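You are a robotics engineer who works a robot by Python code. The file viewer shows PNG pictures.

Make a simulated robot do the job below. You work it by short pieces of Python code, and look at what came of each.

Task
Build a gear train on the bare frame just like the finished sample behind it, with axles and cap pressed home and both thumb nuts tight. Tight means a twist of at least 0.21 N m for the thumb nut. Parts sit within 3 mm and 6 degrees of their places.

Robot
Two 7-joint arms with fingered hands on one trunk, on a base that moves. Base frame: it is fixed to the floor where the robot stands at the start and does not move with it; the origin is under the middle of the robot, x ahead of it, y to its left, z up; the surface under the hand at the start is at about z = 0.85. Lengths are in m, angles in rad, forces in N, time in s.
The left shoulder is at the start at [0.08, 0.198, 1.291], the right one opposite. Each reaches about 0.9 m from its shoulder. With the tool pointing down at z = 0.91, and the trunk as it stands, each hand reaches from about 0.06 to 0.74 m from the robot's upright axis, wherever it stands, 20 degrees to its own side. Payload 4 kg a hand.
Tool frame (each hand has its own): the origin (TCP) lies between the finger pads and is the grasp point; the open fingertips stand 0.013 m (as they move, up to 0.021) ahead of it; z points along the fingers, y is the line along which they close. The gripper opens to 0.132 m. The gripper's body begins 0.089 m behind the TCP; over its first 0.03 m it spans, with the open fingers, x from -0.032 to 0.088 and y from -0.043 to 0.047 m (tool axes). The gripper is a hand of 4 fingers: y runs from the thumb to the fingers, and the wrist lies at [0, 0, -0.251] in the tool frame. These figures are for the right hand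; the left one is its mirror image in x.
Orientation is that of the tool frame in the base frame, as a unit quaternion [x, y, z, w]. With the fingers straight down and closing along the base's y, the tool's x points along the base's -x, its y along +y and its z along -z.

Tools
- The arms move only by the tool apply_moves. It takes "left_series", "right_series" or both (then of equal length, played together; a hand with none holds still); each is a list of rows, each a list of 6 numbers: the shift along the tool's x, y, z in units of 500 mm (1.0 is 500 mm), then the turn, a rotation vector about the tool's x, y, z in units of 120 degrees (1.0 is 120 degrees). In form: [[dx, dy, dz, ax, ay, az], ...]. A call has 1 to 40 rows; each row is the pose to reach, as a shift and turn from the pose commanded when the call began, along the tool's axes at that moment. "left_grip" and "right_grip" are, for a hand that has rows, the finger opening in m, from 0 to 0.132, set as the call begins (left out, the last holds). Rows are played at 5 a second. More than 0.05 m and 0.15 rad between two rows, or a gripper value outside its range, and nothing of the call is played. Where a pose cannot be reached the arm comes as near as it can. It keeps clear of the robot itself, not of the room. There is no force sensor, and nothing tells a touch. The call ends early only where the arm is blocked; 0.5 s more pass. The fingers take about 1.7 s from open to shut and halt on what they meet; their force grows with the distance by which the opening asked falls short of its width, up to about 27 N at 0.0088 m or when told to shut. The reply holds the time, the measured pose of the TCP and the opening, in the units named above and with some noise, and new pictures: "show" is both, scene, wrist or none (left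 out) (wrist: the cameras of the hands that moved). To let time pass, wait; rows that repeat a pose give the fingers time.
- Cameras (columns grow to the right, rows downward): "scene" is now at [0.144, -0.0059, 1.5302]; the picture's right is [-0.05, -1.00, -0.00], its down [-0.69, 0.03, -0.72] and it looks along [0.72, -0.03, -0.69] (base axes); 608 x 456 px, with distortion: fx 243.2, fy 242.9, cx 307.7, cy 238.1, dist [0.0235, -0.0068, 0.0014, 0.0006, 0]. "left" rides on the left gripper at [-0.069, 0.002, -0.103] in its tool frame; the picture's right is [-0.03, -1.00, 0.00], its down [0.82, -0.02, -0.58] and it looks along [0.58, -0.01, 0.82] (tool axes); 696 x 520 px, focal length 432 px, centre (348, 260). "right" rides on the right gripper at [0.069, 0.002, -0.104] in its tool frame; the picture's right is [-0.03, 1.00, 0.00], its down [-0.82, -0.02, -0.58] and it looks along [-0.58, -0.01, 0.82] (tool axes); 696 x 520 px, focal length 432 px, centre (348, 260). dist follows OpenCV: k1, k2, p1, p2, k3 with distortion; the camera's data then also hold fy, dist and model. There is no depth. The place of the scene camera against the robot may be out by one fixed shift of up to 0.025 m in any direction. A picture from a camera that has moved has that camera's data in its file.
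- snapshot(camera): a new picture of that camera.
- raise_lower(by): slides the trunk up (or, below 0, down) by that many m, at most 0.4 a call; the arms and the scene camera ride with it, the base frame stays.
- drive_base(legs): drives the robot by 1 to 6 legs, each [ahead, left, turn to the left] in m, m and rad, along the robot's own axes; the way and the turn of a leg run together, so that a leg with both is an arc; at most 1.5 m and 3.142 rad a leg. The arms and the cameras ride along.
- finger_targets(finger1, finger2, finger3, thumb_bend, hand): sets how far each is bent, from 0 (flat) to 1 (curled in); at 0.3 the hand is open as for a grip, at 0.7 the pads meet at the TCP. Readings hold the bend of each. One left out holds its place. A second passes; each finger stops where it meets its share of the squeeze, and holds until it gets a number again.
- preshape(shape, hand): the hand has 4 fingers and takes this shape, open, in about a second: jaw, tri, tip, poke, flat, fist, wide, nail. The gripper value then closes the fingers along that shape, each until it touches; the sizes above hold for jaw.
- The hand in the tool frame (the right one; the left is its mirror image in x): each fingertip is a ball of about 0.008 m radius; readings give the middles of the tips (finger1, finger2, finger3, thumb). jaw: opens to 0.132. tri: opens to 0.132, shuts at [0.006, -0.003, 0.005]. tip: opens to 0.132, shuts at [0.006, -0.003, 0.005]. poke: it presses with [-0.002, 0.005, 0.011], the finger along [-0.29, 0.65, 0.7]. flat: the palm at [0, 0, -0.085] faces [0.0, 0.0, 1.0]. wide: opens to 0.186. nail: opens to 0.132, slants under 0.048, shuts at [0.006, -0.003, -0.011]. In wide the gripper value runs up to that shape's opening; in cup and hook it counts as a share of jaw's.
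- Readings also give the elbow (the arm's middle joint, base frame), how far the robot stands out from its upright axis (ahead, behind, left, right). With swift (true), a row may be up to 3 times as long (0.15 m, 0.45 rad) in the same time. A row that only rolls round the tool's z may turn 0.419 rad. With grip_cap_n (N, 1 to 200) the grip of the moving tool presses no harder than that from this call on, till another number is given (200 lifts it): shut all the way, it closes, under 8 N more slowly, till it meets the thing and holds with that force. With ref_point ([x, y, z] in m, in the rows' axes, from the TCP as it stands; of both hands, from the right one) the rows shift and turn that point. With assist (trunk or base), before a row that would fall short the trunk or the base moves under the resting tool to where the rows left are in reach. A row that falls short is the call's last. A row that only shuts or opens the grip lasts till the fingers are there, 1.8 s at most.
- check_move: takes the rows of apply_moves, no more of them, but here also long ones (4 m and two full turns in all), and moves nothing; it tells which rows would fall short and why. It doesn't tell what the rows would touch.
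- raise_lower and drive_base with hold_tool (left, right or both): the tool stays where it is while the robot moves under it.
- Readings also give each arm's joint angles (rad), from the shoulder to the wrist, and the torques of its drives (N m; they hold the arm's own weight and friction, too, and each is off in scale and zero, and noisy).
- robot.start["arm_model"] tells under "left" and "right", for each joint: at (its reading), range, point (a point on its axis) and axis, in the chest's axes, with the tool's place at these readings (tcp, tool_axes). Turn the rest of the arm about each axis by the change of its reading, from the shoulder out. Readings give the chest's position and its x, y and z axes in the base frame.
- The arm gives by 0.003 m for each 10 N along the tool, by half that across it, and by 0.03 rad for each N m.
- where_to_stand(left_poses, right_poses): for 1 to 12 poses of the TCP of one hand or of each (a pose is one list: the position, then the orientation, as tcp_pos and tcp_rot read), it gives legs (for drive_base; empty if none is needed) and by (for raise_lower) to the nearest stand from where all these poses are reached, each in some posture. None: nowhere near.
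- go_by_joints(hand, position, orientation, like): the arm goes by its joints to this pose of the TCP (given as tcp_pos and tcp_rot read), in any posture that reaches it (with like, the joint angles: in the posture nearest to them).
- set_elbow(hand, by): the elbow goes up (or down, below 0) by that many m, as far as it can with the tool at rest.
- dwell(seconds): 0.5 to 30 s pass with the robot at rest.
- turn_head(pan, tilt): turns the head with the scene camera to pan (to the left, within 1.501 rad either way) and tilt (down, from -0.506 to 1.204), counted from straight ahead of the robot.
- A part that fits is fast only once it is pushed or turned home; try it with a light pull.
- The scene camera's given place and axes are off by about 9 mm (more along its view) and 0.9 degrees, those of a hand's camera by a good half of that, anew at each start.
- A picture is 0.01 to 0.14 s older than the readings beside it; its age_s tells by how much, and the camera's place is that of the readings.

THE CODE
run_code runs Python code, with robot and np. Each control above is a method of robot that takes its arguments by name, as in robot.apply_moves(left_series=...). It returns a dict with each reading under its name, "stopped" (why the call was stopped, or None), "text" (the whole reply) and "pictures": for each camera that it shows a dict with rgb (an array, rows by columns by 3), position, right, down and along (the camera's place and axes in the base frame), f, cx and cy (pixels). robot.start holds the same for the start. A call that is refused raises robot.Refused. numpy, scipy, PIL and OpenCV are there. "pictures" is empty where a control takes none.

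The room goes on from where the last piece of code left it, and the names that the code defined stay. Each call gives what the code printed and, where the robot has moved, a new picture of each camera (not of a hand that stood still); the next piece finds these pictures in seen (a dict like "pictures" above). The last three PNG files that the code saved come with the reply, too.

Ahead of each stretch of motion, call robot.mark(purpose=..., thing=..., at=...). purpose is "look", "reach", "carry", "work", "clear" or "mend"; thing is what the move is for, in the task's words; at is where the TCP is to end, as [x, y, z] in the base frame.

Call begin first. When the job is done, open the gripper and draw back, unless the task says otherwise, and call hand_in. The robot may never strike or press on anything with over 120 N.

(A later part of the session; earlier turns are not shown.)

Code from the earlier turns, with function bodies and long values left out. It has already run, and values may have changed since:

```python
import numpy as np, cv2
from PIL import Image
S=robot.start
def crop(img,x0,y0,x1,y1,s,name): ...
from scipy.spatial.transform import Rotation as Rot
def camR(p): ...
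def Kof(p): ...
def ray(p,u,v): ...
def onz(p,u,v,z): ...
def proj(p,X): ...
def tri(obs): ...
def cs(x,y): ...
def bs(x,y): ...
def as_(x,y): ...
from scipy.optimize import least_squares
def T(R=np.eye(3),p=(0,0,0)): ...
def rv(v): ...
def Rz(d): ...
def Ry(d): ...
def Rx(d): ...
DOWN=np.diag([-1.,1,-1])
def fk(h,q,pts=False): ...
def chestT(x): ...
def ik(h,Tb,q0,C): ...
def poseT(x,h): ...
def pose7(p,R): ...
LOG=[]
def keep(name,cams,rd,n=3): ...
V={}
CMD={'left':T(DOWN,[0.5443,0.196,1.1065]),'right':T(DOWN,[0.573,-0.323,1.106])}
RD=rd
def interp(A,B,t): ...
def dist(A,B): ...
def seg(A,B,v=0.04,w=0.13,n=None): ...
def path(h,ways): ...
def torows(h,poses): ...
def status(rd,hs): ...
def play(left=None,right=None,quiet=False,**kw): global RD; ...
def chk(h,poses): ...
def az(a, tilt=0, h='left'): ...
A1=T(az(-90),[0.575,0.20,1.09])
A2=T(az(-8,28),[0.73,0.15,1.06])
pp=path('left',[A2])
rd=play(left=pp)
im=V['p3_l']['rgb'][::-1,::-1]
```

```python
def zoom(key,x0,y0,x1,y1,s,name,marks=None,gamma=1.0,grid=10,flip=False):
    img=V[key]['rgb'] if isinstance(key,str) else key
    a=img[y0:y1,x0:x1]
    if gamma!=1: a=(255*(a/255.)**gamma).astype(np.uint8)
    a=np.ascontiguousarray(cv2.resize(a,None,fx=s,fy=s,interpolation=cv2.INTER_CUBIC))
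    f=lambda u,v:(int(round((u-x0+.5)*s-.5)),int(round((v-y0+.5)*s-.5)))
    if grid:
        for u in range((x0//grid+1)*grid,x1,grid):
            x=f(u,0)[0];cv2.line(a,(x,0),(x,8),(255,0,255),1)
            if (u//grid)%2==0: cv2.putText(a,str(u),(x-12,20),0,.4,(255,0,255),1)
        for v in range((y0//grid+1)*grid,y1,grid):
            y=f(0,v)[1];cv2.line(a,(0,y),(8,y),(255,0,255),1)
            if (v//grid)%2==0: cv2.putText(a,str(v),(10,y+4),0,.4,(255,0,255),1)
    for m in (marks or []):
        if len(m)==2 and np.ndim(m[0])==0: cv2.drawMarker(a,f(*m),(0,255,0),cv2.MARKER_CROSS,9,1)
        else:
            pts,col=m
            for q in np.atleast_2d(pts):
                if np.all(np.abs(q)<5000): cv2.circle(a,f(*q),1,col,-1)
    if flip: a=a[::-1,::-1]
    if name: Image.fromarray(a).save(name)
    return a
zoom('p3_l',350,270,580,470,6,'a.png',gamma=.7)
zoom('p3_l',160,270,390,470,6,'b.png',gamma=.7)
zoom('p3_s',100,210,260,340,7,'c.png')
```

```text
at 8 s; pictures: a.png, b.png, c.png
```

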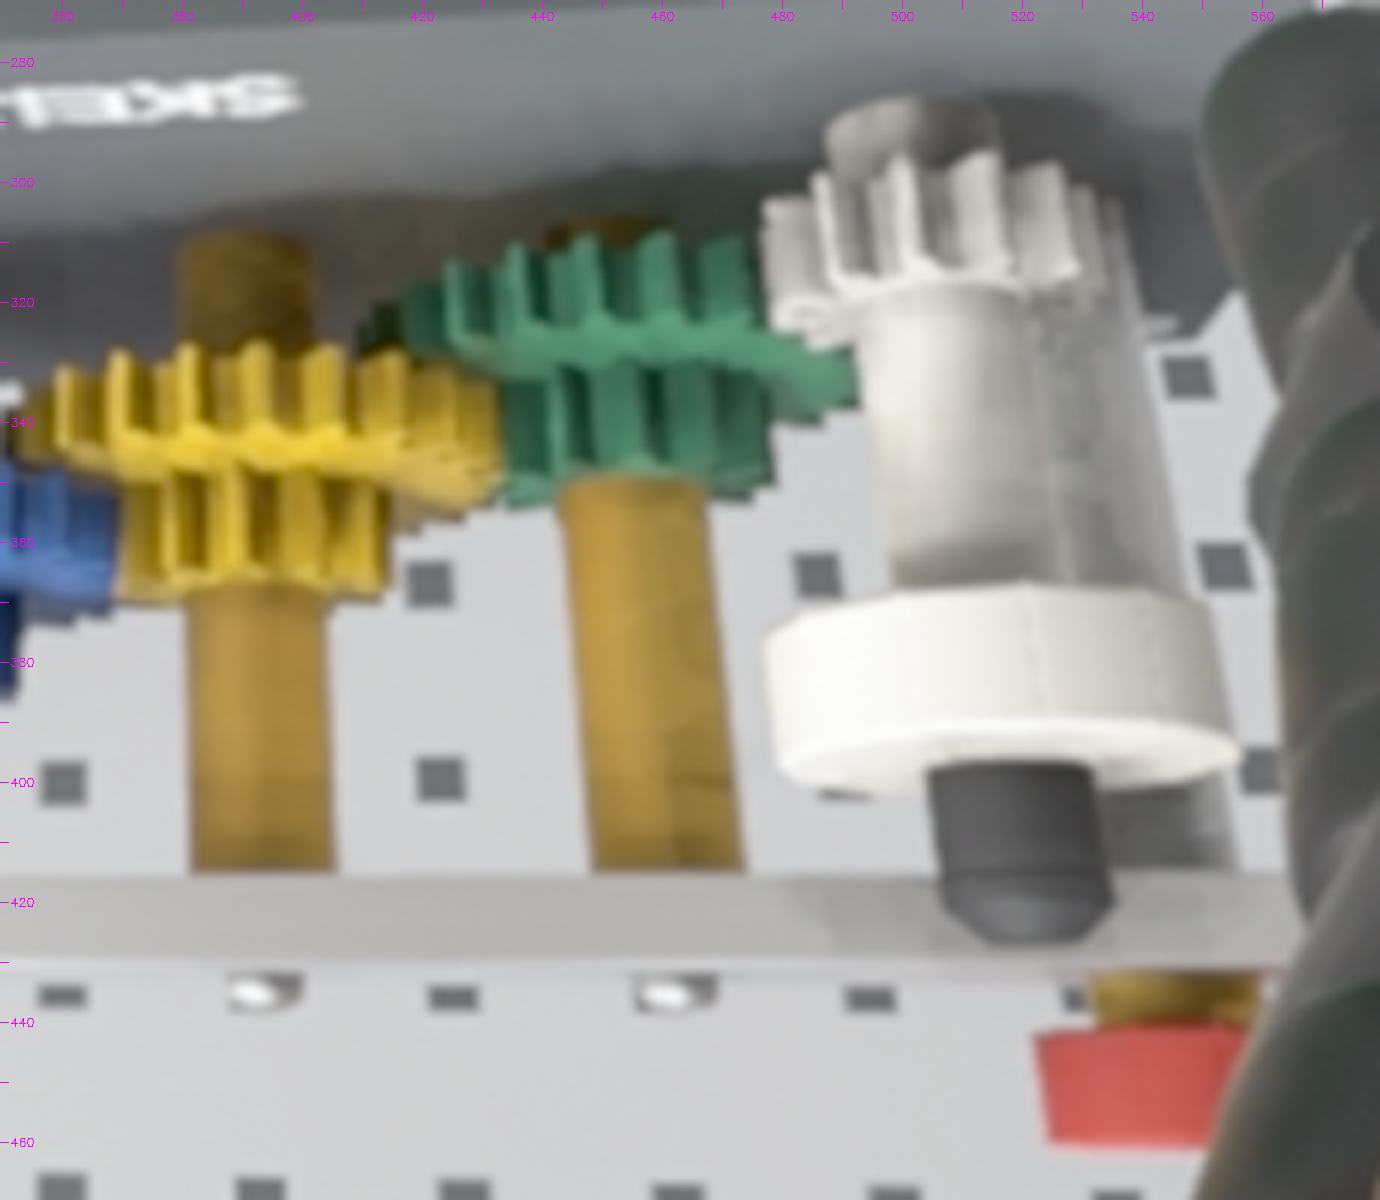

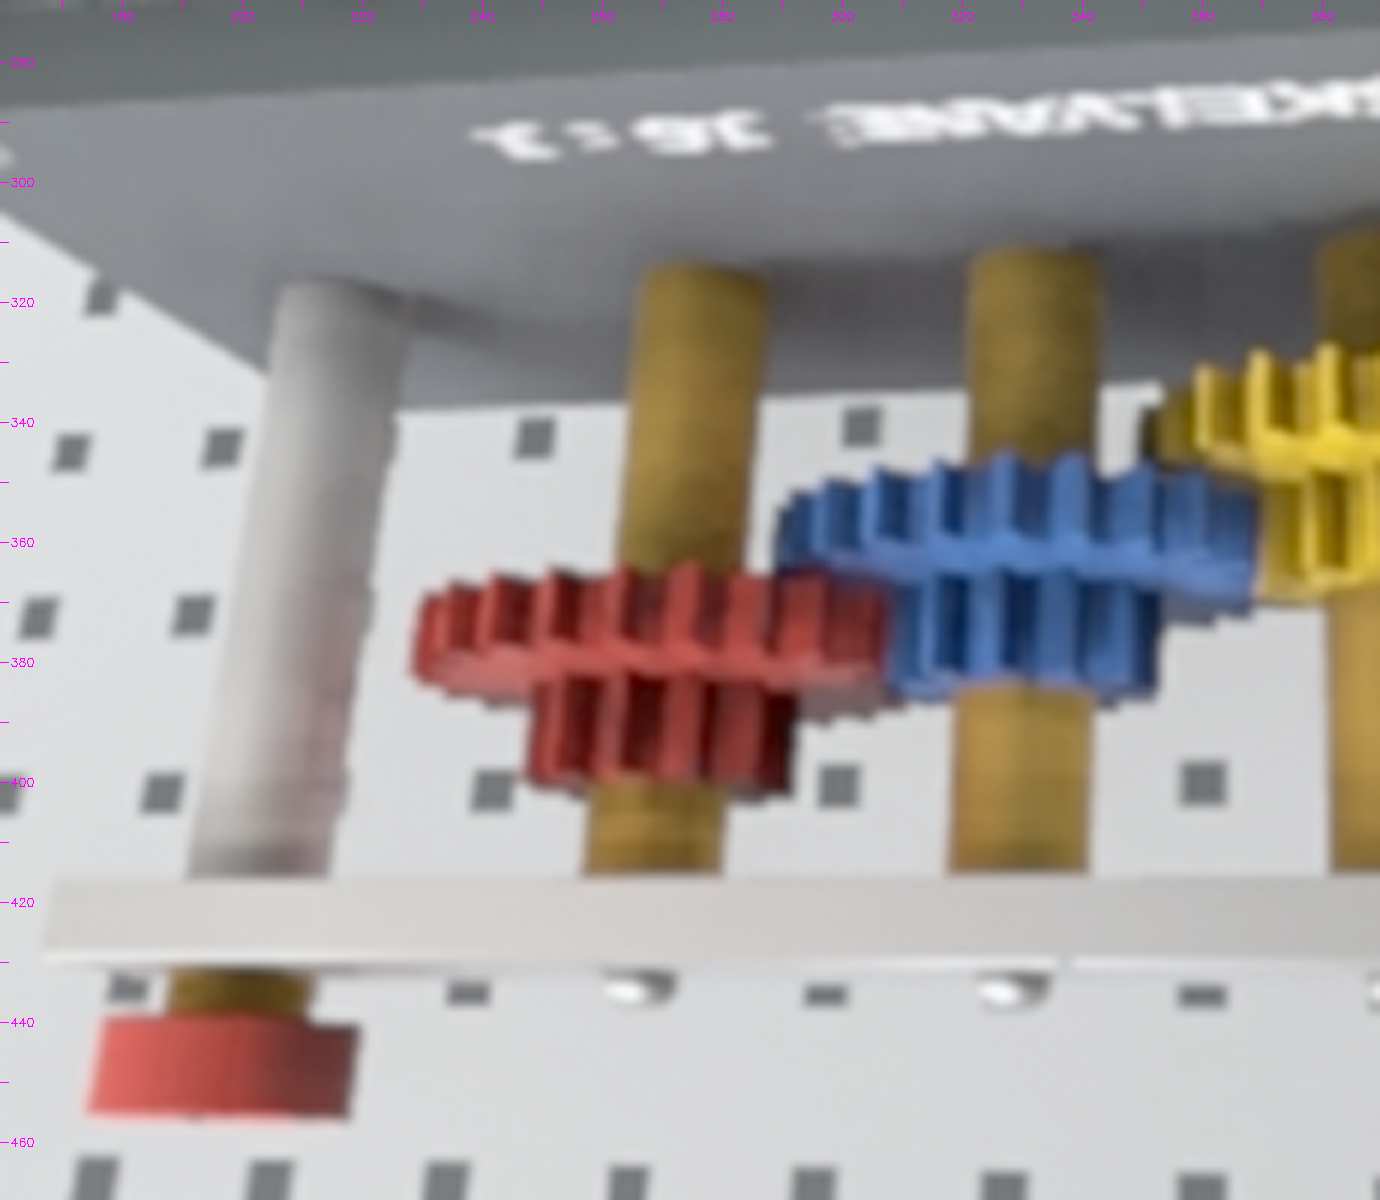

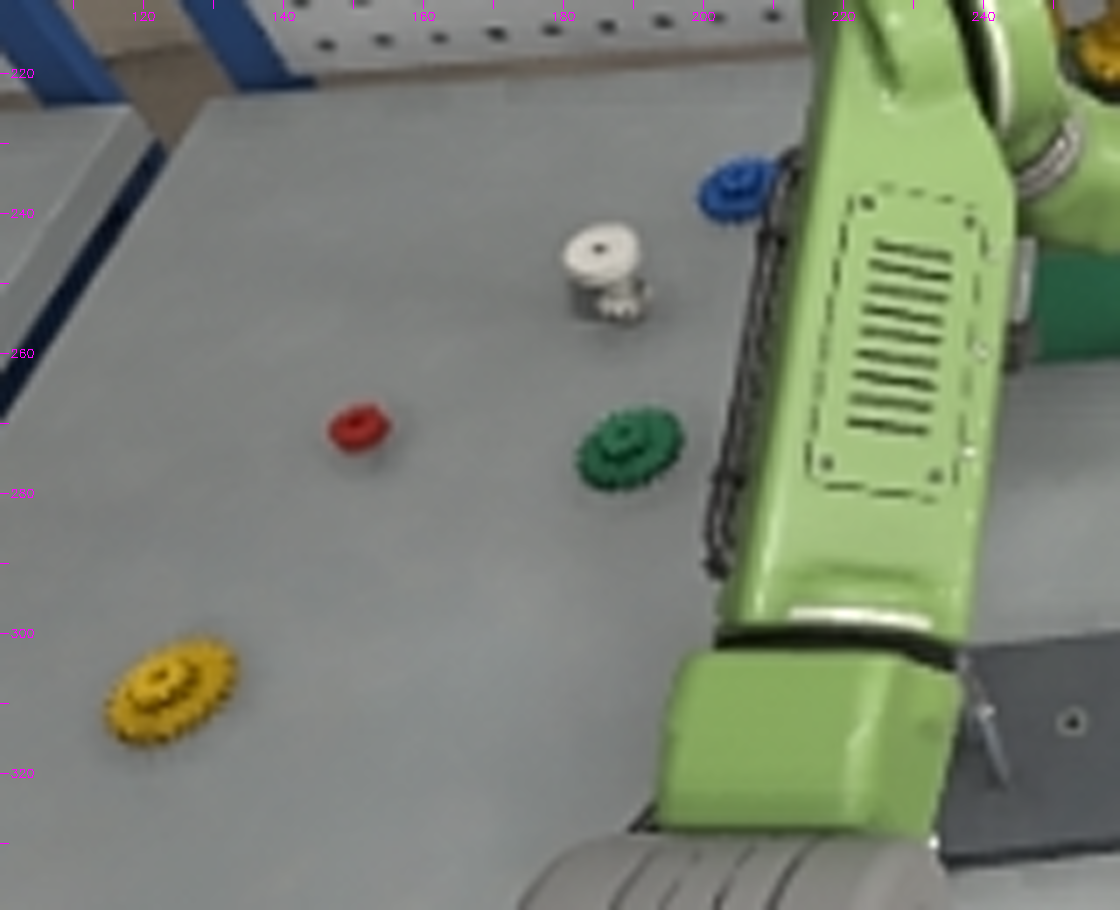

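```python
zoom('p2_l',260,0,460,320,4,'a.png')
zoom('p2_l',270,310,570,520,4,'b.png')
zoom('p1_r',290,0,696,370,3,'c.png')
```

```text
at 8 s; pictures: a.png, b.png, c.png
```

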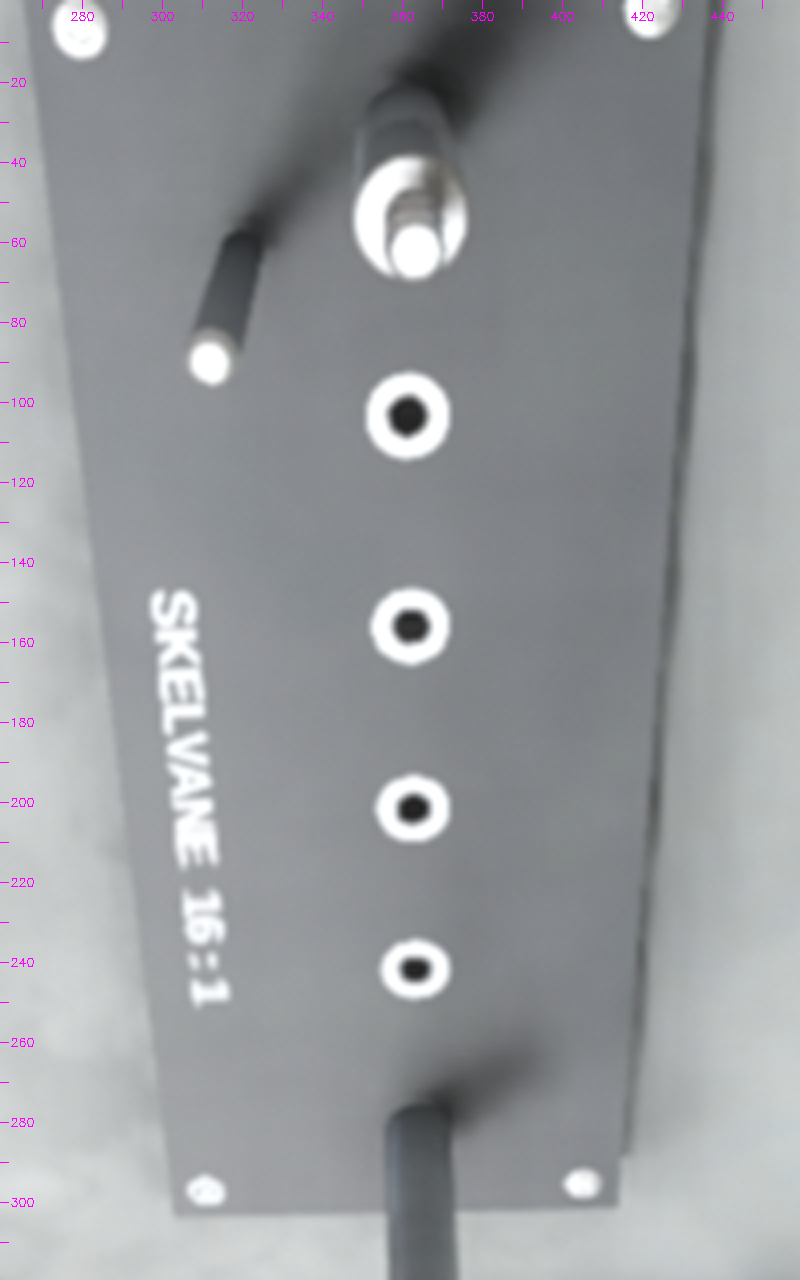

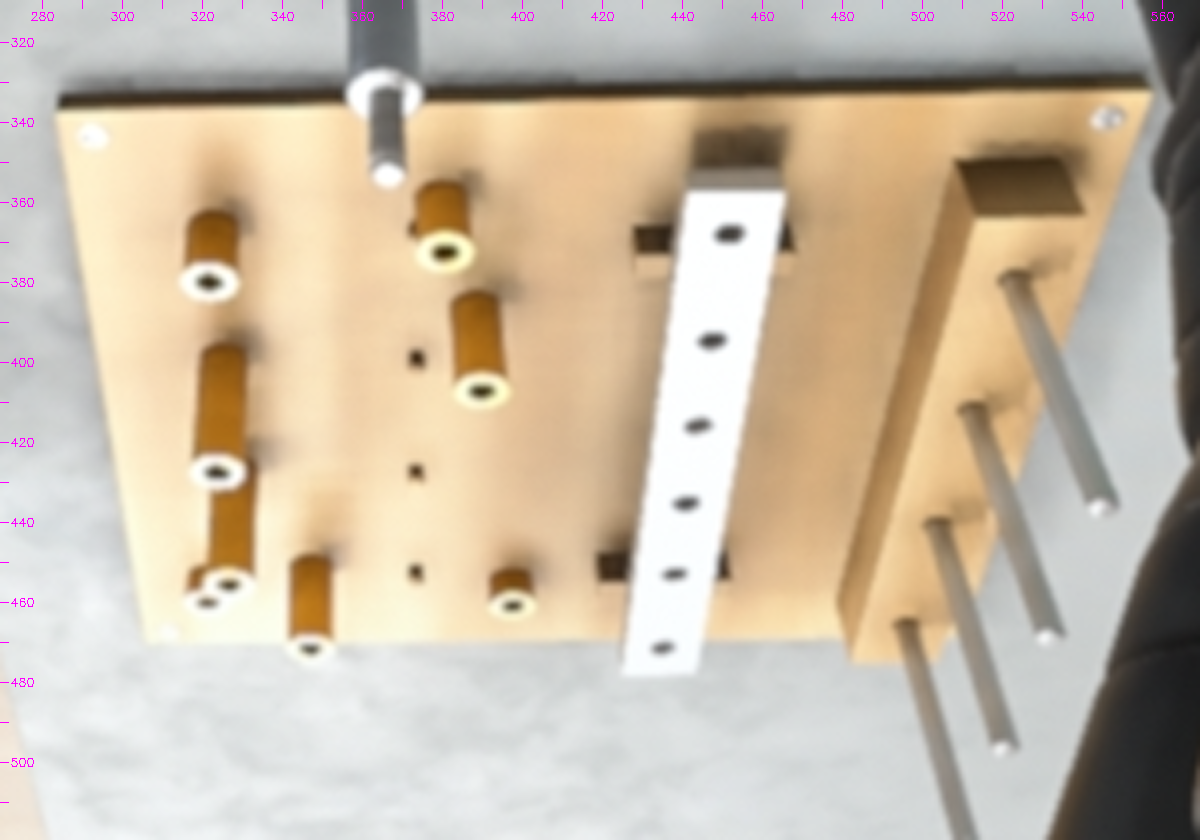

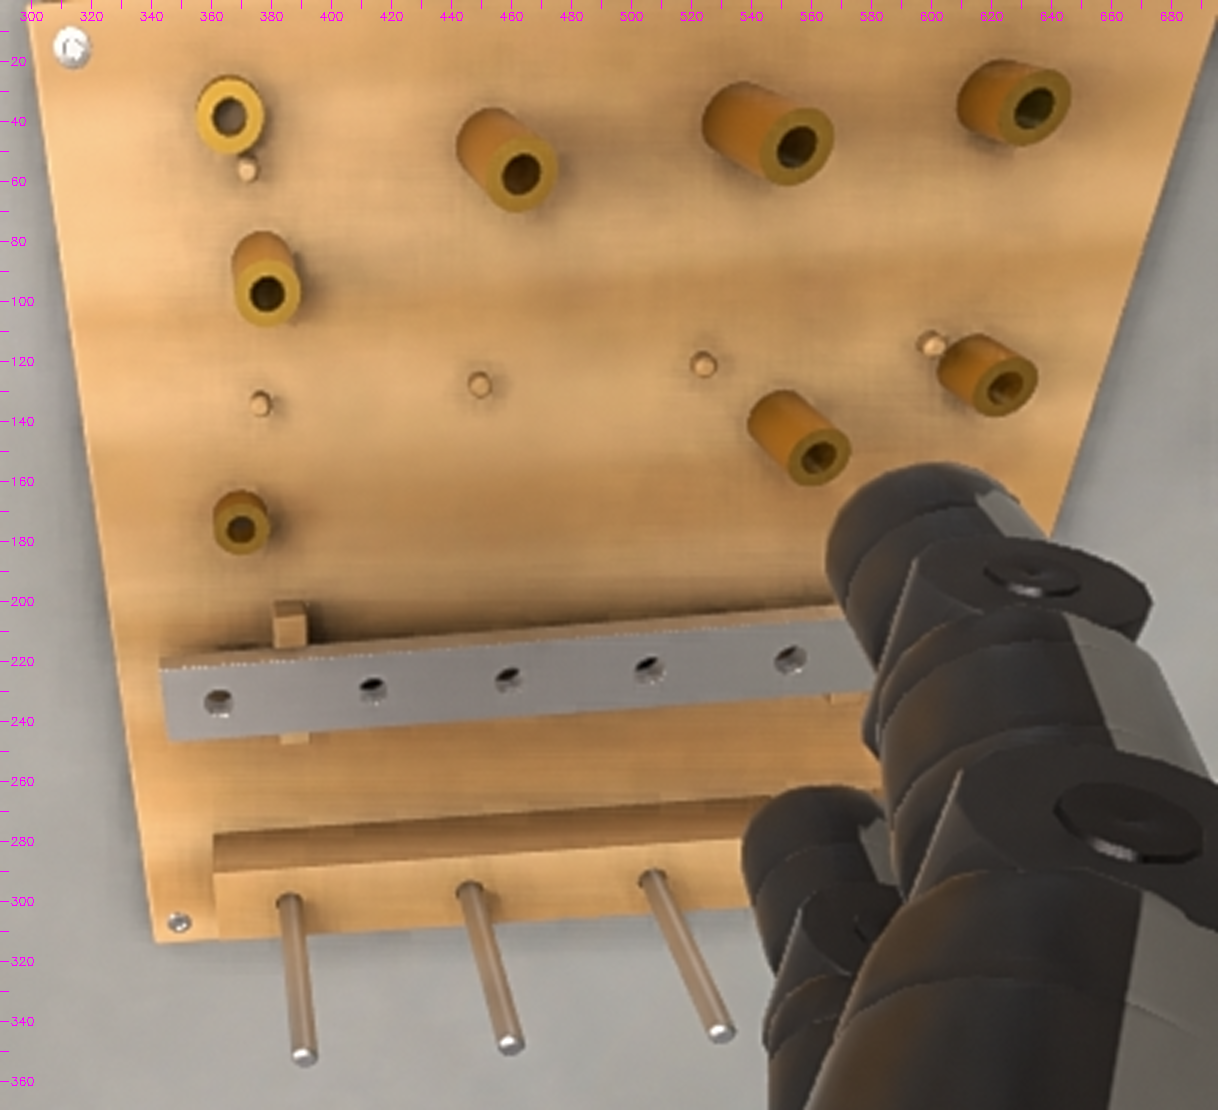

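```python
from scipy.ndimage import map_coordinates, gaussian_filter
def zp(x0,y0,s): return lambda x,y:(x0+(x+.5)/s-.5,y0+(y+.5)/s-.5)
OBS={}
def add(view,d,f=None,sig=.5):
    for k,v in d.items(): OBS[(view,k)]=(*(f(*v) if f else v),sig)
add('p2_l',dict(H1=(408,416),H2=(411,626),H3=(413,808),H4=(415,969),PLs=(411,218),PL=(415,251),PIN=(210,362),Ffl=(81,28),Ffr=(206,1191),Fbr=(582,1184)),zp(260,0,4))
add('p2_l',dict(PR=(388,175),PRs=(385,95),Bfl=(93,137),Bbl=(1107,118),Bfr=(168,633),Sf=(209,282),Se=(217,472),Sd=(229,585),Sa=(207,602),Sb=(311,649),Sc=(513,605),Sg=(481,391),Sh=(445,252),
  B0=(730,234),B1=(712,341),B2=(698,426),B3=(686,503),B4=(675,574),B5=(663,648),X1=(1100,508),X2=(1047,637),X3=(1002,748)),zp(270,310,4),sig=.7)
add('p1_r',dict(Bfr=(72,47),Bbr=(180,922),Sa=(230,117),Sb=(267,293),Sc=(241,529),Sd=(521,174),Se=(797,146),Sf=(1034,107),Sg=(819,456),Sh=(1005,385),B5=(219,703),B4=(373,690),B3=(509,680),B2=(650,670),B1=(790,660),X4=(304,1057),X3=(510,1044),X2=(720,1033)),zp(290,0,3))
add('p0_r',dict(Bfr=(105,134),Sa=(335,232),Sb=(389,488),Sc=(347,767),Sd=(777,334),Se=(1197,295)),zp(260,0,3))
zoom('p0_r',320,270,570,500,5,'a.png')
zoom('p0_l',230,0,696,180,3,'b.png')
zoom('p1_l',260,0,696,130,3,'c.png')
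```

```text
at 8 s; pictures: a.png, b.png, c.png
```

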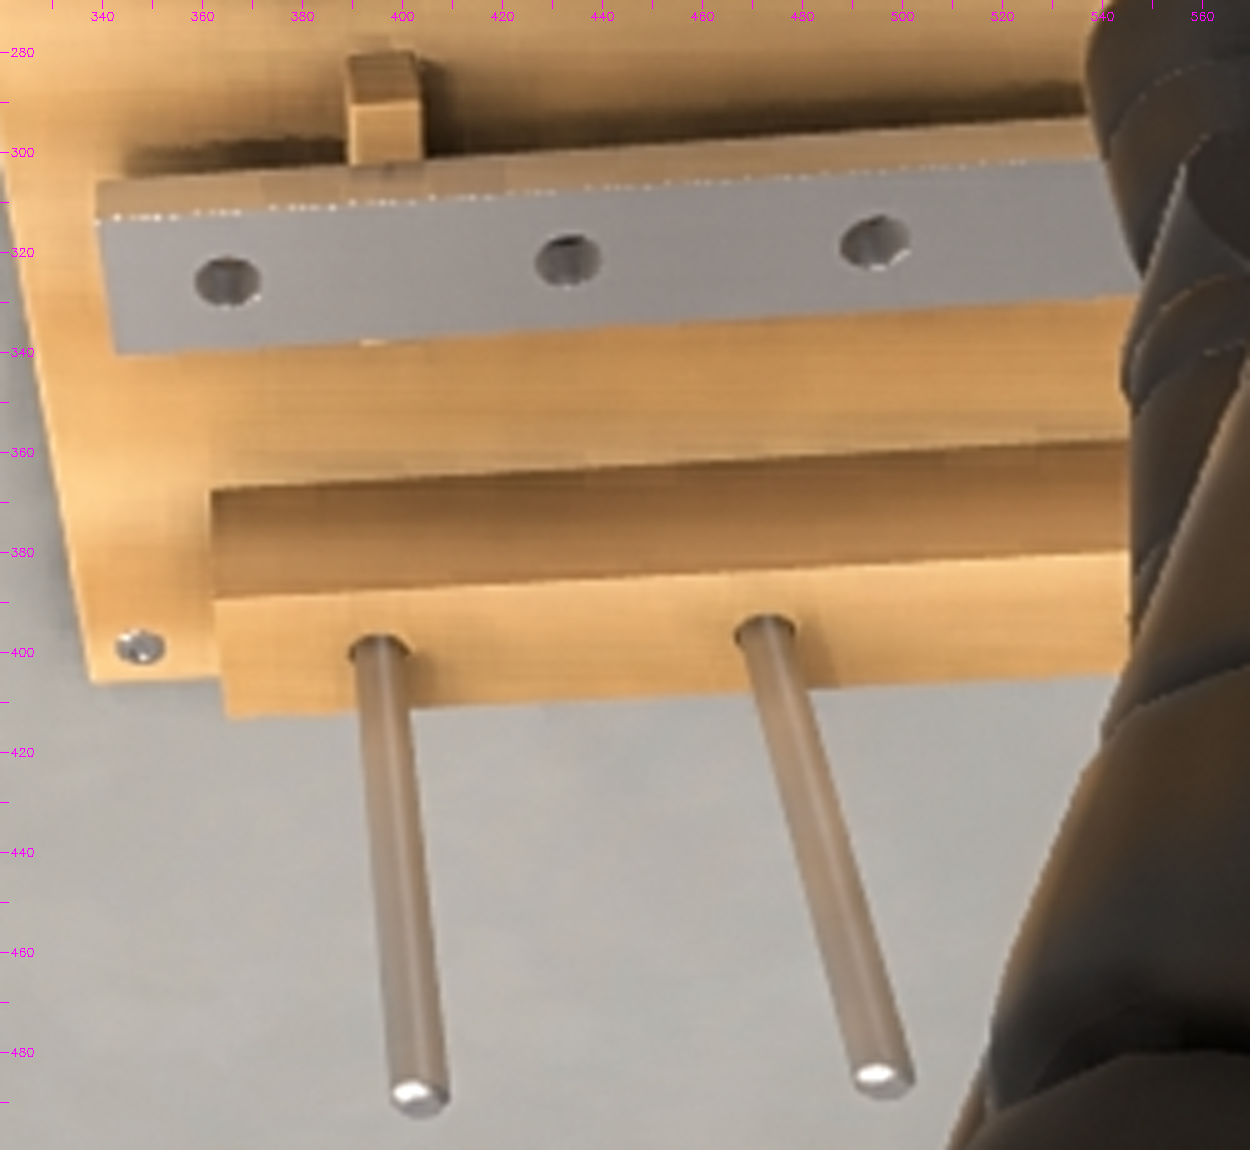

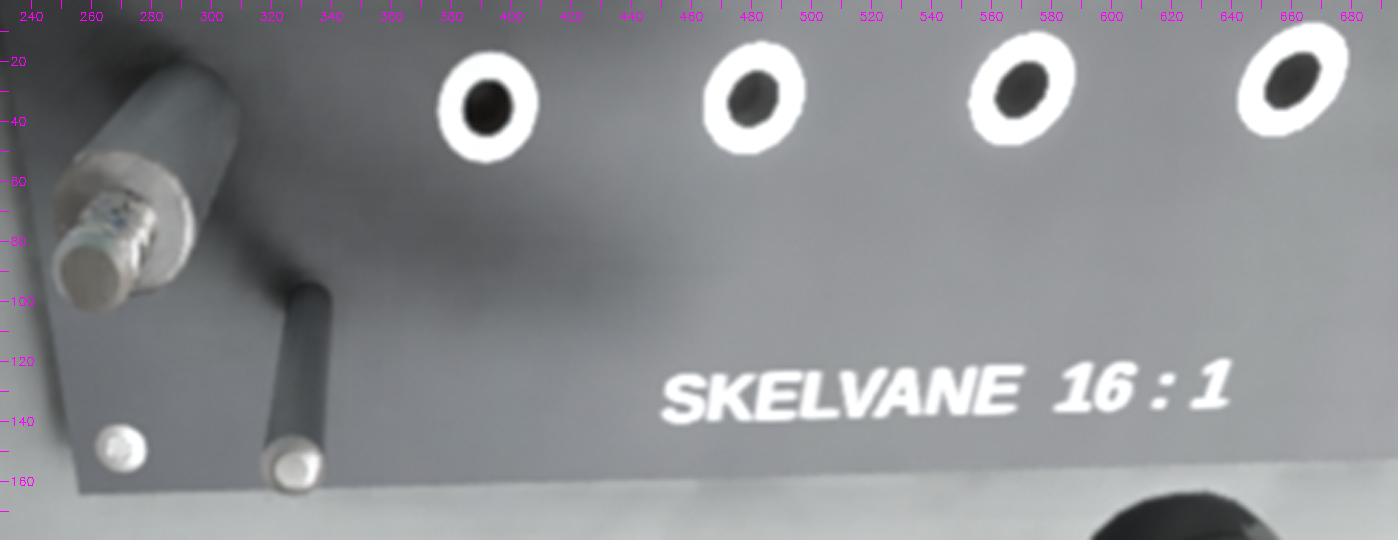

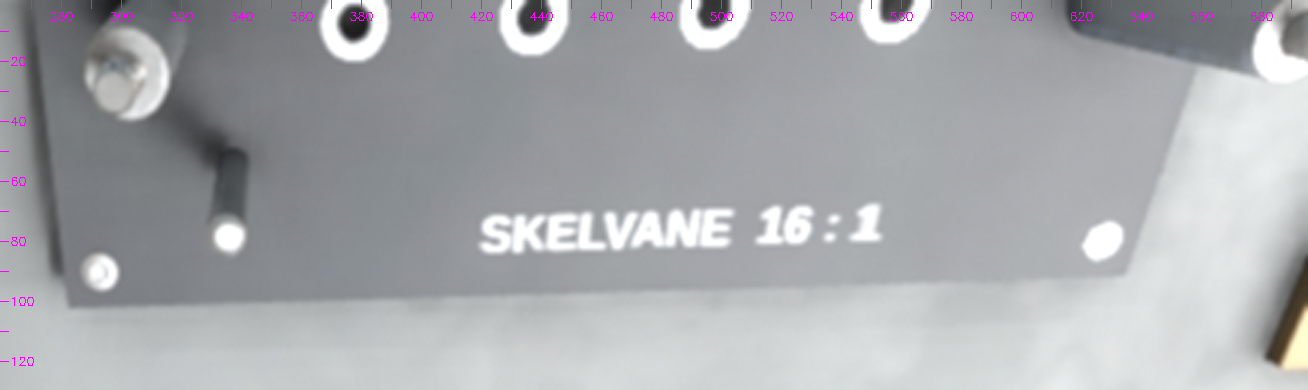

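```python
add('p0_r',dict(B5=(227,282),B4=(568,260),B3=(875,242),Bbr=(140,647),X4=(419,1096),X3=(884,1078)),zp(320,270,5))
add('p0_l',dict(H1=(488,107),H2=(753,98),H3=(1021,89),H4=(1292,80),PL=(92,277),PLs=(124,222),PIN=(293,469),Ffl=(121,448)),zp(230,0,3))
add('p1_l',dict(H1=(354,22),H2=(534,16),PL=(114,90),PLs=(127,73),PIN=(229,237),Ffl=(99,272),Ffr=(1103,241)),zp(260,0,3))
add('p3_l',dict(Bbl=(1288,933)),lambda x,y:(695-((x+.5)/2-.5),519-((y+.5)/2-.5)),sig=.8)
def camT(p):
    U,_,Wt=np.linalg.svd(camR(p));return T(U@Wt,p['position'])
for k,p in V.items():
    if p['cam']!='scene':
        M=np.linalg.inv(poseT(p['rd'],p['cam']))@camT(p)
        F=np.linalg.inv(chestT(p['rd'])@fk(p['cam'],p['rd'][p['cam']+'_joint angles']))@camT(p)
        print(k,M[:3,3],Rot.from_matrix(M[:3,:3]).as_rotvec(),'| fk',F[:3,3],Rot.from_matrix(F[:3,:3]).as_rotvec())
def X6(x): return T(rv(x[3:6]),x[:3])
MOUNT={'left':np.zeros(6),'right':np.zeros(6),'scene':np.zeros(6)};VN={};PT={}
def withT(p,M):
    q=dict(p);q['position']=M[:3,3];q['right'],q['down'],q['along']=M[:3,0],M[:3,1],M[:3,2];return q
def cam(k,vn=True):
    p=V[k];M=camT(p)@X6(MOUNT[p['cam']])
    if vn and k in VN: M=M@X6(VN[k])
    return withT(p,M)
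PLANES=[['H1','H2','H3','H4'],['Ffl','Ffr','Fbr'],['PL','PR'],['PLs','PRs'],['Bfl','Bfr','Bbl','Bbr'],['B0','B1','B2','B3','B4','B5'],['X1','X2','X3','X4']]
EXTRA=[]
def BA(verbose=True,sp=.0006,sr=.0015):
    views=sorted({k[0] for k in OBS});pts=sorted({k[1] for k in OBS})
    for n in pts:
        if n not in PT:
            o=[(cam(k[0]),v[0],v[1]) for k,v in OBS.items() if k[1]==n]
            PT[n]=tri(o)[0] if len(o)>1 else onz(*o[0],.89)
    cams=['left','right','scene']
    x0=np.r_[np.concatenate([MOUNT[c] for c in cams]),np.concatenate([VN.get(v,np.zeros(6)) for v in views]),np.concatenate([PT[n] for n in pts])]
    pi={n:i for i,n in enumerate(pts)};CT={v:camT(V[v]) for v in views}
    byv={v:[(pi[k[1]],)+o for k,o in OBS.items() if k[0]==v] for v in views};byv={v:np.array(a) for v,a in byv.items()}
    nv=len(views)
    def f(x,det=False):
        mo={c:x[6*i:6*i+6] for i,c in enumerate(cams)};vn=x[18:18+6*nv].reshape(-1,6);P=x[18+6*nv:].reshape(-1,3);r=[];D={}
        for i,v in enumerate(views):
            p=V[v];q=withT(p,CT[v]@X6(mo[p['cam']])@X6(vn[i]));a=byv[v]
            e=proj(q,P[a[:,0].astype(int)])-a[:,1:3];D[v]={pts[int(j)]:ee for j,ee in zip(a[:,0],e)};r.append((e/a[:,3:4]).ravel())
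        if det: return D
        r.append((vn/np.r_[[sp]*3,[sr]*3]).ravel())
        r+=[mo['left']/np.r_[[.003]*3,[.006]*3],mo['right']/np.r_[[.003]*3,[.006]*3],mo['scene']/np.r_[[.015]*3,[.01]*3]]
        for g in PLANES:
            z=np.array([P[pi[n],2] for n in g if n in pi])
            if len(z)>1: r.append((z-z.mean())/.0001)
        for e in EXTRA: r.append(np.atleast_1d(e({n:P[i] for n,i in pi.items()},mo)))
        r.append((P[:,2]-.9)/.3)
        return np.concatenate(r)
    o=least_squares(f,x0,loss='soft_l1',f_scale=2.,x_scale=.001);x=o.x
    cov=np.linalg.inv(o.jac.T@o.jac);sd=np.sqrt(np.diag(cov))
    for i,c in enumerate(cams): MOUNT[c]=x[6*i:6*i+6]
    for i,v in enumerate(views): VN[v]=x[18+6*i:24+6*i]
    for n,i in pi.items(): PT[n]=x[18+6*nv+3*i:21+6*nv+3*i]
    D=f(x,True)
    for i,c in enumerate(cams): print(c,np.round(MOUNT[c]*1000,1),'+-',np.round(sd[6*i:6*i+6]*1000,1))
    for v in views:
        e=np.array(list(D[v].values()));w=max(D[v],key=lambda n:np.linalg.norm(D[v][n]))
        print(v,'rms %.2f'%np.sqrt((e**2).mean()),'worst',w,np.round(D[v][w],1),'vn',np.round(VN[v]*1000,1))
    if verbose:
        for n,i in pi.items():
            if verbose is True or n in verbose: print(n,PT[n],np.round(sd[18+6*nv+3*i:21+6*nv+3*i]*1000,1))
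BA()
```

```text
p0_l [-0.0699  0.0024 -0.1035] [-0.4793  0.4906 -1.5414] | fk [-0.0711  0.001  -0.1019] [-0.4802  0.4906 -1.5398]
p0_r [ 0.0685  0.0021 -0.1039] [-0.4788 -0.4889  1.5448] | fk [ 0.067   0.0012 -0.1018] [-0.4742 -0.4881  1.5429]
p1_l [-0.0692  0.0042 -0.1027] [-0.4799  0.4913 -1.5416] | fk [-0.0727  0.0036 -0.1006] [-0.4811  0.4918 -1.5418]
p1_r [ 0.0678  0.0011 -0.1046] [-0.4788 -0.4867  1.5445] | fk [ 0.0656  0.0023 -0.1018] [-0.4749 -0.4849  1.5428]
p2_l [-0.0706  0.0016 -0.1041] [-0.4767  0.4916 -1.5403] | fk [-0.0712 -0.0004 -0.1029] [-0.4804  0.486  -1.5429]
p3_l [-0.0689  0.0017 -0.1031] [-0.4766  0.4895 -1.5406] | fk [-0.0674  0.0012 -0.1027] [-0.4752  0.488  -1.5436]
left [-1.6 -2.   0.7 -7.2  0.2 -6.1] +- [0.8 1.8 1.7 2.9 3.  2.8]
right [ 0.8 -2.4 -3.1 -2.  -6.4 -1. ] +- [2.6 2.  2.2 3.8 4.9 3.7]
scene [-0.  0.  0. -0. -0. -0.] +- [15. 15. 15. 10. 10. 10.]
p0_l rms 0.20 worst PL [-0.3 -0.4] vn [-0.4 -0.4 -0.4 -0.1 -0.5 -0.3]
p0_r rms 0.12 worst Sa [0.1 0.3] vn [ 0.4 -0.3 -0.   0.2  0.8 -0.1]
p1_l rms 0.26 worst PL [0.4 0.6] vn [0.5 0.1 0.3 0.4 0.9 0.1]
p1_r rms 0.14 worst Sa [-0.1 -0.4] vn [-0.3  0.2 -0.1 -0.4 -1.2  0. ]
p2_l rms 0.14 worst Bfr [0.4 0.2] vn [-0.2  0.2  0.  -0.6 -0.7 -0.2]
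p3_l rms 0.12 worst Bbl [ 0.2 -0. ] vn [ 0.1 -0.   0.1 -0.1  0.4  0.1]
B0 [ 0.697  -0.0987  0.8746] [1.6 2.3 2.7]
B1 [ 0.6998 -0.1453  0.8746] [1.6 2.2 2.7]
B2 [ 0.7022 -0.1862  0.8746] [1.7 2.3 2.7]
B3 [ 0.7048 -0.2276  0.8746] [1.8 2.5 2.7]
B4 [ 0.7072 -0.2686  0.8746] [1.9 2.6 2.7]
B5 [ 0.7103 -0.3152  0.8746] [2.  2.9 2.7]
Bbl [ 0.8004 -0.0705  0.8549] [1.9 2.3 3. ]
Bbr [ 0.816  -0.3303  0.8549] [2.8 3.1 3. ]
Bfl [ 0.5198 -0.0873  0.8549] [1.4 2.5 3. ]
Bfr [ 0.5365 -0.3484  0.8549] [1.9 3.  3. ]
Fbr [ 0.6355 -0.003   0.8664] [1.2 2.2 3.7]
Ffl [0.5269 0.2412 0.8664] [0.7 0.7 3.7]
Ffr [ 0.5425 -0.0085  0.8664] [1.  2.1 3.7]
H1 [0.5835 0.1807 0.8661] [0.6 0.7 4. ]
H2 [0.586  0.1401 0.8661] [0.6 1.  4. ]
H3 [0.5886 0.0996 0.8661] [0.7 1.5 4. ]
H4 [0.5911 0.0589 0.8661] [0.8 1.9 4. ]
PIN [0.5526 0.2073 0.9363] [0.6 0.6 3.4]
PL [0.5802 0.2266 0.9564] [0.6 0.6 3.3]
PLs [0.5803 0.2266 0.9344] [0.6 0.6 3.5]
PR [0.5938 0.012  0.9564] [1.  2.4 3.3]
PRs [0.5938 0.0121 0.9344] [1.  2.3 3.5]
Sa [ 0.5511 -0.3108  0.8636] [1.8 2.7 2.9]
Sb [ 0.5873 -0.3025  0.8843] [1.8 2.7 2.8]
Sc [ 0.6583 -0.308   0.8642] [1.9 2.8 2.8]
Sd [ 0.5603 -0.2462  0.8946] [1.6 2.4 2.7]
Se [ 0.5564 -0.1858  0.8943] [1.5 2.3 2.6]
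Sf [ 0.5531 -0.1245  0.8743] [1.4 2.1 2.7]
Sg [ 0.6325 -0.1578  0.8845] [1.5 2.2 2.7]
Sh [ 0.6186 -0.1092  0.8743] [1.4 2.1 2.7]
X1 [ 0.7774 -0.1127  0.9466] [1.8 2.5 2.5]
X2 [ 0.7813 -0.1729  0.9466] [1.8 2.3 2.5]
X3 [ 0.7846 -0.2326  0.9466] [2.  2.5 2.5]
X4 [ 0.7883 -0.2925  0.9466] [2.3 2.8 2.5]
at 8 s; pictures: none, as the robot has not moved
```

```python
def nrm(a): return np.linalg.norm(a)
EXTRA=[lambda P,m:np.array([nrm(P['B0']-P['B5'])-nrm(P['PL']-P['PR']),nrm(P['B1']-P['B4'])-nrm(P['H1']-P['H4'])])/.0001]
add('p0_s',dict(H1=(667,405),H2=(721,400),H3=(772,396),H4=(825,391),Ffl=(574,475),Ffr=(914,442),Fbr=(903,344),PL=(581,343),PR=(882,318)),cs)
add('p0_s',dict(Bfl=(269,778),Bfr=(941,717),Bbr=(694,209),B0=(250,388),B1=(355,378),B2=(447,371),B3=(539,365),B4=(631,357),Sf=(360,668),Se=(526,627),Sd=(681,612),Sa=(835,672),Sb=(797,565),Sg=(411,486),Sh=(297,530),X1=(266,142),X3=(535,123),X4=(669,113)),bs)
BA(verbose=['H1','H4','PL','PLs','PR','PIN','B0','B5','Bfl','X1','X4'])
for k in('p1_s','p3_s'):
    zoom(k,215,235,420,345,6,k+'.png',marks=[(proj(cam(k),np.array(list(PT.values()))),(255,0,0))])
c=cam('p3_s');f=zp(100,210,7)
for n,uv,z in [('yellow',(161,679),.869),('nut',(358,423),.866),('green',(624,434),.869),('wheel',(600,248),.91),('blue',(738,176),.869)]:
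    print(n,onz(c,*f(*uv),z))
print('red thing',onz(cam('p0_l'),15,10,.86))
```

```text
left [-1.5 -3.2  1.  -8.9  0.6 -6.3] +- [0.7 1.6 1.7 2.4 2.9 2.7]
right [ 2.3 -2.1 -3.4 -2.4 -7.2 -1.3] +- [2.5 2.  2.2 3.7 4.7 3.5]
scene [-11.2   8.7   7.1 -11.7  -4.6   0.3] +- [4.9 5.  3.4 6.1 5.9 3.7]
p0_l rms 0.19 worst PL [-0.2 -0.4] vn [-0.3 -0.6 -0.  -0.  -0.6 -0.2]
p0_r rms 0.12 worst Sa [0.1 0.3] vn [ 0.4 -0.2 -0.1  0.2  0.7 -0.1]
p0_s rms 0.22 worst PR [-0.1 -0.7] vn [-0.   0.   0.  -0.2 -0.1  0. ]
p1_l rms 0.27 worst PL [0.4 0.7] vn [0.4 0.2 0.  0.5 1.3 0.1]
p1_r rms 0.14 worst Sa [-0.1 -0.4] vn [-0.3  0.1 -0.  -0.3 -1.2  0. ]
p2_l rms 0.15 worst Bfr [0.4 0.2] vn [-0.3  0.2 -0.1 -0.8 -1.  -0.2]
p3_l rms 0.12 worst Bbl [0.1 0.1] vn [ 0.1  0.1  0.1 -0.2  0.4  0. ]
B0 [ 0.6967 -0.0971  0.8754] [1.5 1.8 2.6]
B5 [ 0.7103 -0.3139  0.8754] [2.  2.5 2.6]
Bfl [ 0.5201 -0.086   0.8559] [1.3 1.8 2.8]
H1 [0.5837 0.1803 0.8631] [0.6 0.6 2.7]
H4 [0.5913 0.0573 0.8631] [0.8 1.  2.7]
PIN [0.5524 0.2071 0.9334] [0.6 0.6 2.7]
PL [0.5803 0.2266 0.9535] [0.6 0.6 2.6]
PLs [0.5804 0.2266 0.9314] [0.6 0.6 2.7]
PR [0.5939 0.0097 0.9535] [1.  1.3 2.6]
X1 [ 0.7768 -0.1107  0.9473] [1.7 2.  2.5]
X4 [ 0.7882 -0.2912  0.9472] [2.2 2.4 2.5]
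yellow [0.6298 0.6461 0.869 ]
nut [0.7946 0.6177 0.866 ]
green [0.7758 0.46   0.869 ]
wheel [0.887  0.4938 0.91  ]
blue [0.9912 0.4502 0.869 ]
red thing [0.5882 0.3542 0.86  ]
at 8 s; pictures: p1_s.png, p3_s.png
```

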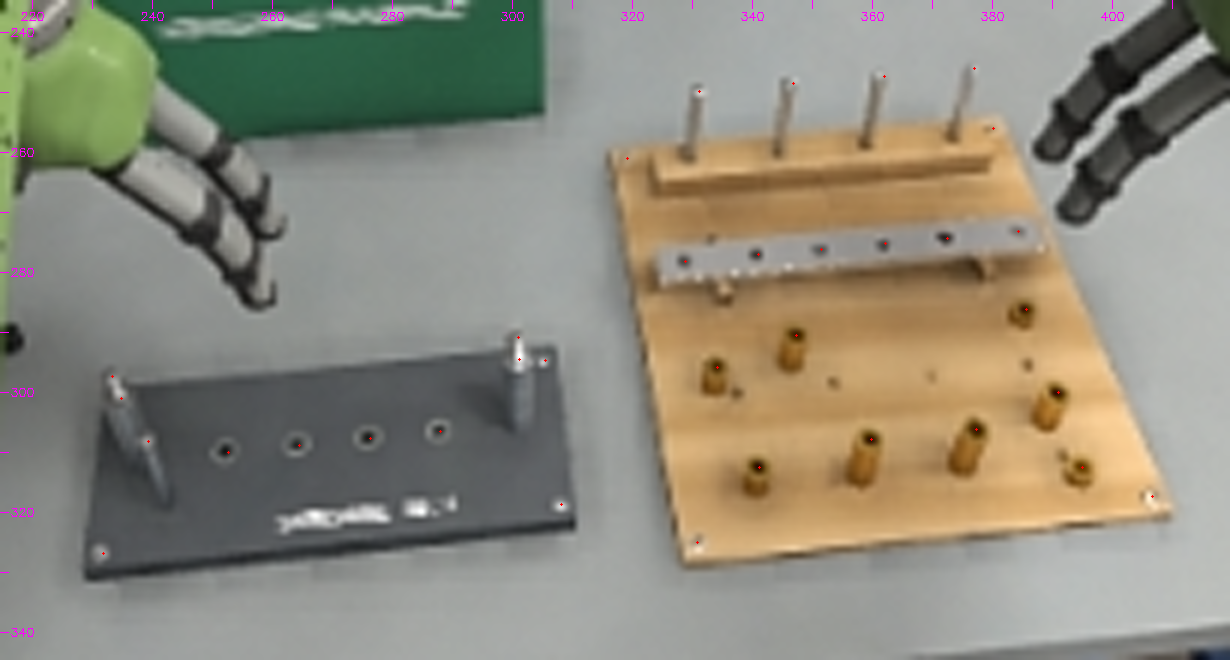

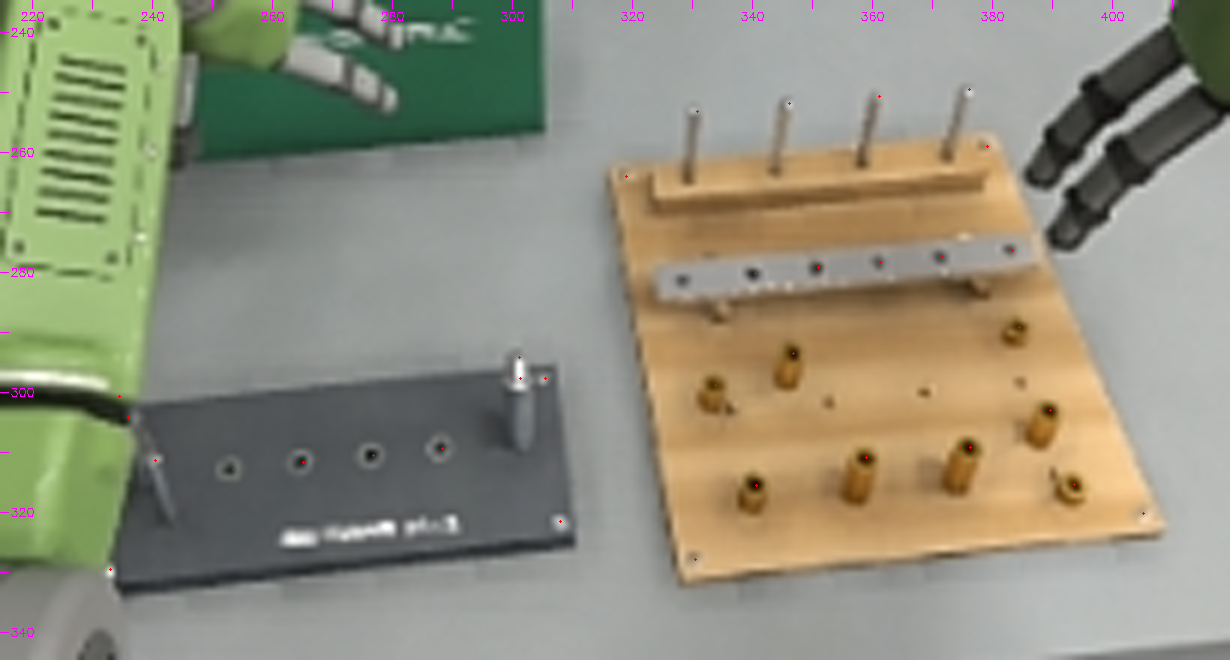

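```python
for cz in(1.43,1.33):
  print('chest',cz)
  for z in(.865,.95,1.03):
    row=[]
    for d in(.15,.2,.25,.3,.35,.4,.5,.55,.58,.61,.64):
        C=T(p=[0,0,cz]);q,e,er=ik('left',T(az(0),[.076+d,.198,z]),[0,.0,1.2,1.,2.1,2.5,.5],C)
        row.append(f"{d}:{'ok' if e<.1 else '--'} {q[5]:.2f}")
    print(z,' | '.join(row))
# sample: pose from known frame geometry
c=cam('p3_l')
print('box corners',onz(c,163,94,.85),onz(c,566,38,.85))
fa=zp(350,270,6);fb=zp(160,270,6)
tops=[fa(677,988),fa(266,988),fb(1013,988),fb(640,986)]
def f(x):
    P=np.array([[x[0]+np.sin(x[3])*.041*i,x[1]-np.cos(x[3])*.041*i,x[2]] for i in range(4)])
    return np.r_[(proj(c,P)-tops).ravel(),(x[3]-.062)*300]
o=least_squares(f,[.93,.17,1.06,.06]);print(o.x,o.fun);x=o.x
def hz(i,uv,rad):
    P=np.array([x[0]+np.sin(x[3])*.041*i,x[1]-np.cos(x[3])*.041*i]);d=ray(c,*uv);o_=c['position']
    t=(np.linalg.norm(P-o_[:2])-rad)/np.linalg.norm(d[:2]);return round((o_[2]+t*d[2])*1000,1)
print('axle1: base',hz(0,fa(610,216),.007),'wheel bottom',hz(0,fa(590,238),.029),'wheel top',hz(0,fa(600,325),.029),'upper sleeve bottom',hz(0,fa(635,477),.007),'bridge bottom',hz(0,fa(668,874),.012),'bridge top',hz(0,fa(668,960),.012))
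print('axle2: base',hz(1,fa(247,232),.007),'wheel bottom',hz(1,fa(256,345),.029),'wheel top',hz(1,fa(258,428),.029),'upper sleeve bottom',hz(1,fa(257,587),.007))
print('axle3: base',hz(2,fb(1035,247),.007),'wheel bottom',hz(2,fb(1010,455),.029),'wheel top',hz(2,fb(1003,540),.029),'upper sleeve bottom',hz(2,fb(1025,686),.007))
print('axle4: base',hz(3,fb(705,263),.007),'wheel bottom',hz(3,fb(687,565),.029),'wheel top',hz(3,fb(680,650),.029),'upper sleeve bottom',hz(3,fb(660,780),.007),'bridge bottom',hz(3,fb(652,874),.012))
print('nut: collar top',hz(4.15,fb(240,1017),.013),'top',hz(4.15,fb(220,1115),.013))
```

```text
chest 1.43
0.865 0.15:ok 1.84 | 0.2:ok 1.92 | 0.25:ok 1.97 | 0.3:ok 1.99 | 0.35:ok 1.98 | 0.4:ok 1.95 | 0.5:ok 1.78 | 0.55:ok 1.59 | 0.58:-- 1.37 | 0.61:-- 1.30 | 0.64:-- 1.23
0.95 0.15:ok 2.22 | 0.2:ok 2.31 | 0.25:ok 2.35 | 0.3:ok 2.36 | 0.35:ok 2.34 | 0.4:ok 2.29 | 0.5:ok 2.12 | 0.55:ok 1.98 | 0.58:ok 1.85 | 0.61:-- 1.57 | 0.64:-- 1.49
1.03 0.15:ok 2.65 | 0.2:ok 2.67 | 0.25:ok 2.68 | 0.3:ok 2.67 | 0.35:ok 2.64 | 0.4:ok 2.60 | 0.5:ok 2.42 | 0.55:ok 2.28 | 0.58:ok 2.16 | 0.61:ok 2.00 | 0.64:-- 1.72
chest 1.33
0.865 0.15:ok 2.29 | 0.2:ok 2.38 | 0.25:ok 2.42 | 0.3:ok 2.43 | 0.35:ok 2.40 | 0.4:ok 2.35 | 0.5:ok 2.18 | 0.55:ok 2.04 | 0.58:ok 1.91 | 0.61:ok 1.66 | 0.64:-- 1.53
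0.95 0.15:-- 2.85 | 0.2:ok 2.73 | 0.25:ok 2.73 | 0.3:ok 2.72 | 0.35:ok 2.69 | 0.4:ok 2.65 | 0.5:ok 2.49 | 0.55:ok 2.35 | 0.58:ok 2.23 | 0.61:ok 2.08 | 0.64:-- 1.78
1.03 0.15:-- 2.85 | 0.2:-- 2.85 | 0.25:-- 2.85 | 0.3:-- 2.85 | 0.35:-- 2.85 | 0.4:-- 2.85 | 0.5:ok 2.71 | 0.55:ok 2.61 | 0.58:ok 2.50 | 0.61:ok 2.35 | 0.64:ok 2.11
box corners [ 0.8473 -0.0133  0.85  ] [0.8293 0.2825 0.85  ]
[0.9035 0.1992 1.0926 0.062 ] [ 0.0995  0.1753 -0.1645 -0.0046  0.0145 -0.1754  0.0508 -0.0046 -0.0027]
axle1: base 1013.6 wheel bottom 1023.8 wheel top 1033.0 upper sleeve bottom 1042.8 bridge bottom 1083.1 bridge top 1090.9
axle2: base 1013.5 wheel bottom 1033.7 wheel top 1042.3 upper sleeve bottom 1053.4
axle3: base 1013.3 wheel bottom 1043.8 wheel top 1052.6 upper sleeve bottom 1063.0
axle4: base 1013.3 wheel bottom 1053.8 wheel top 1062.5 upper sleeve bottom 1072.3 bridge bottom 1082.5
nut: collar top 1096.6 top 1106.0
at 8 s; pictures: none, as the robot has not moved
```

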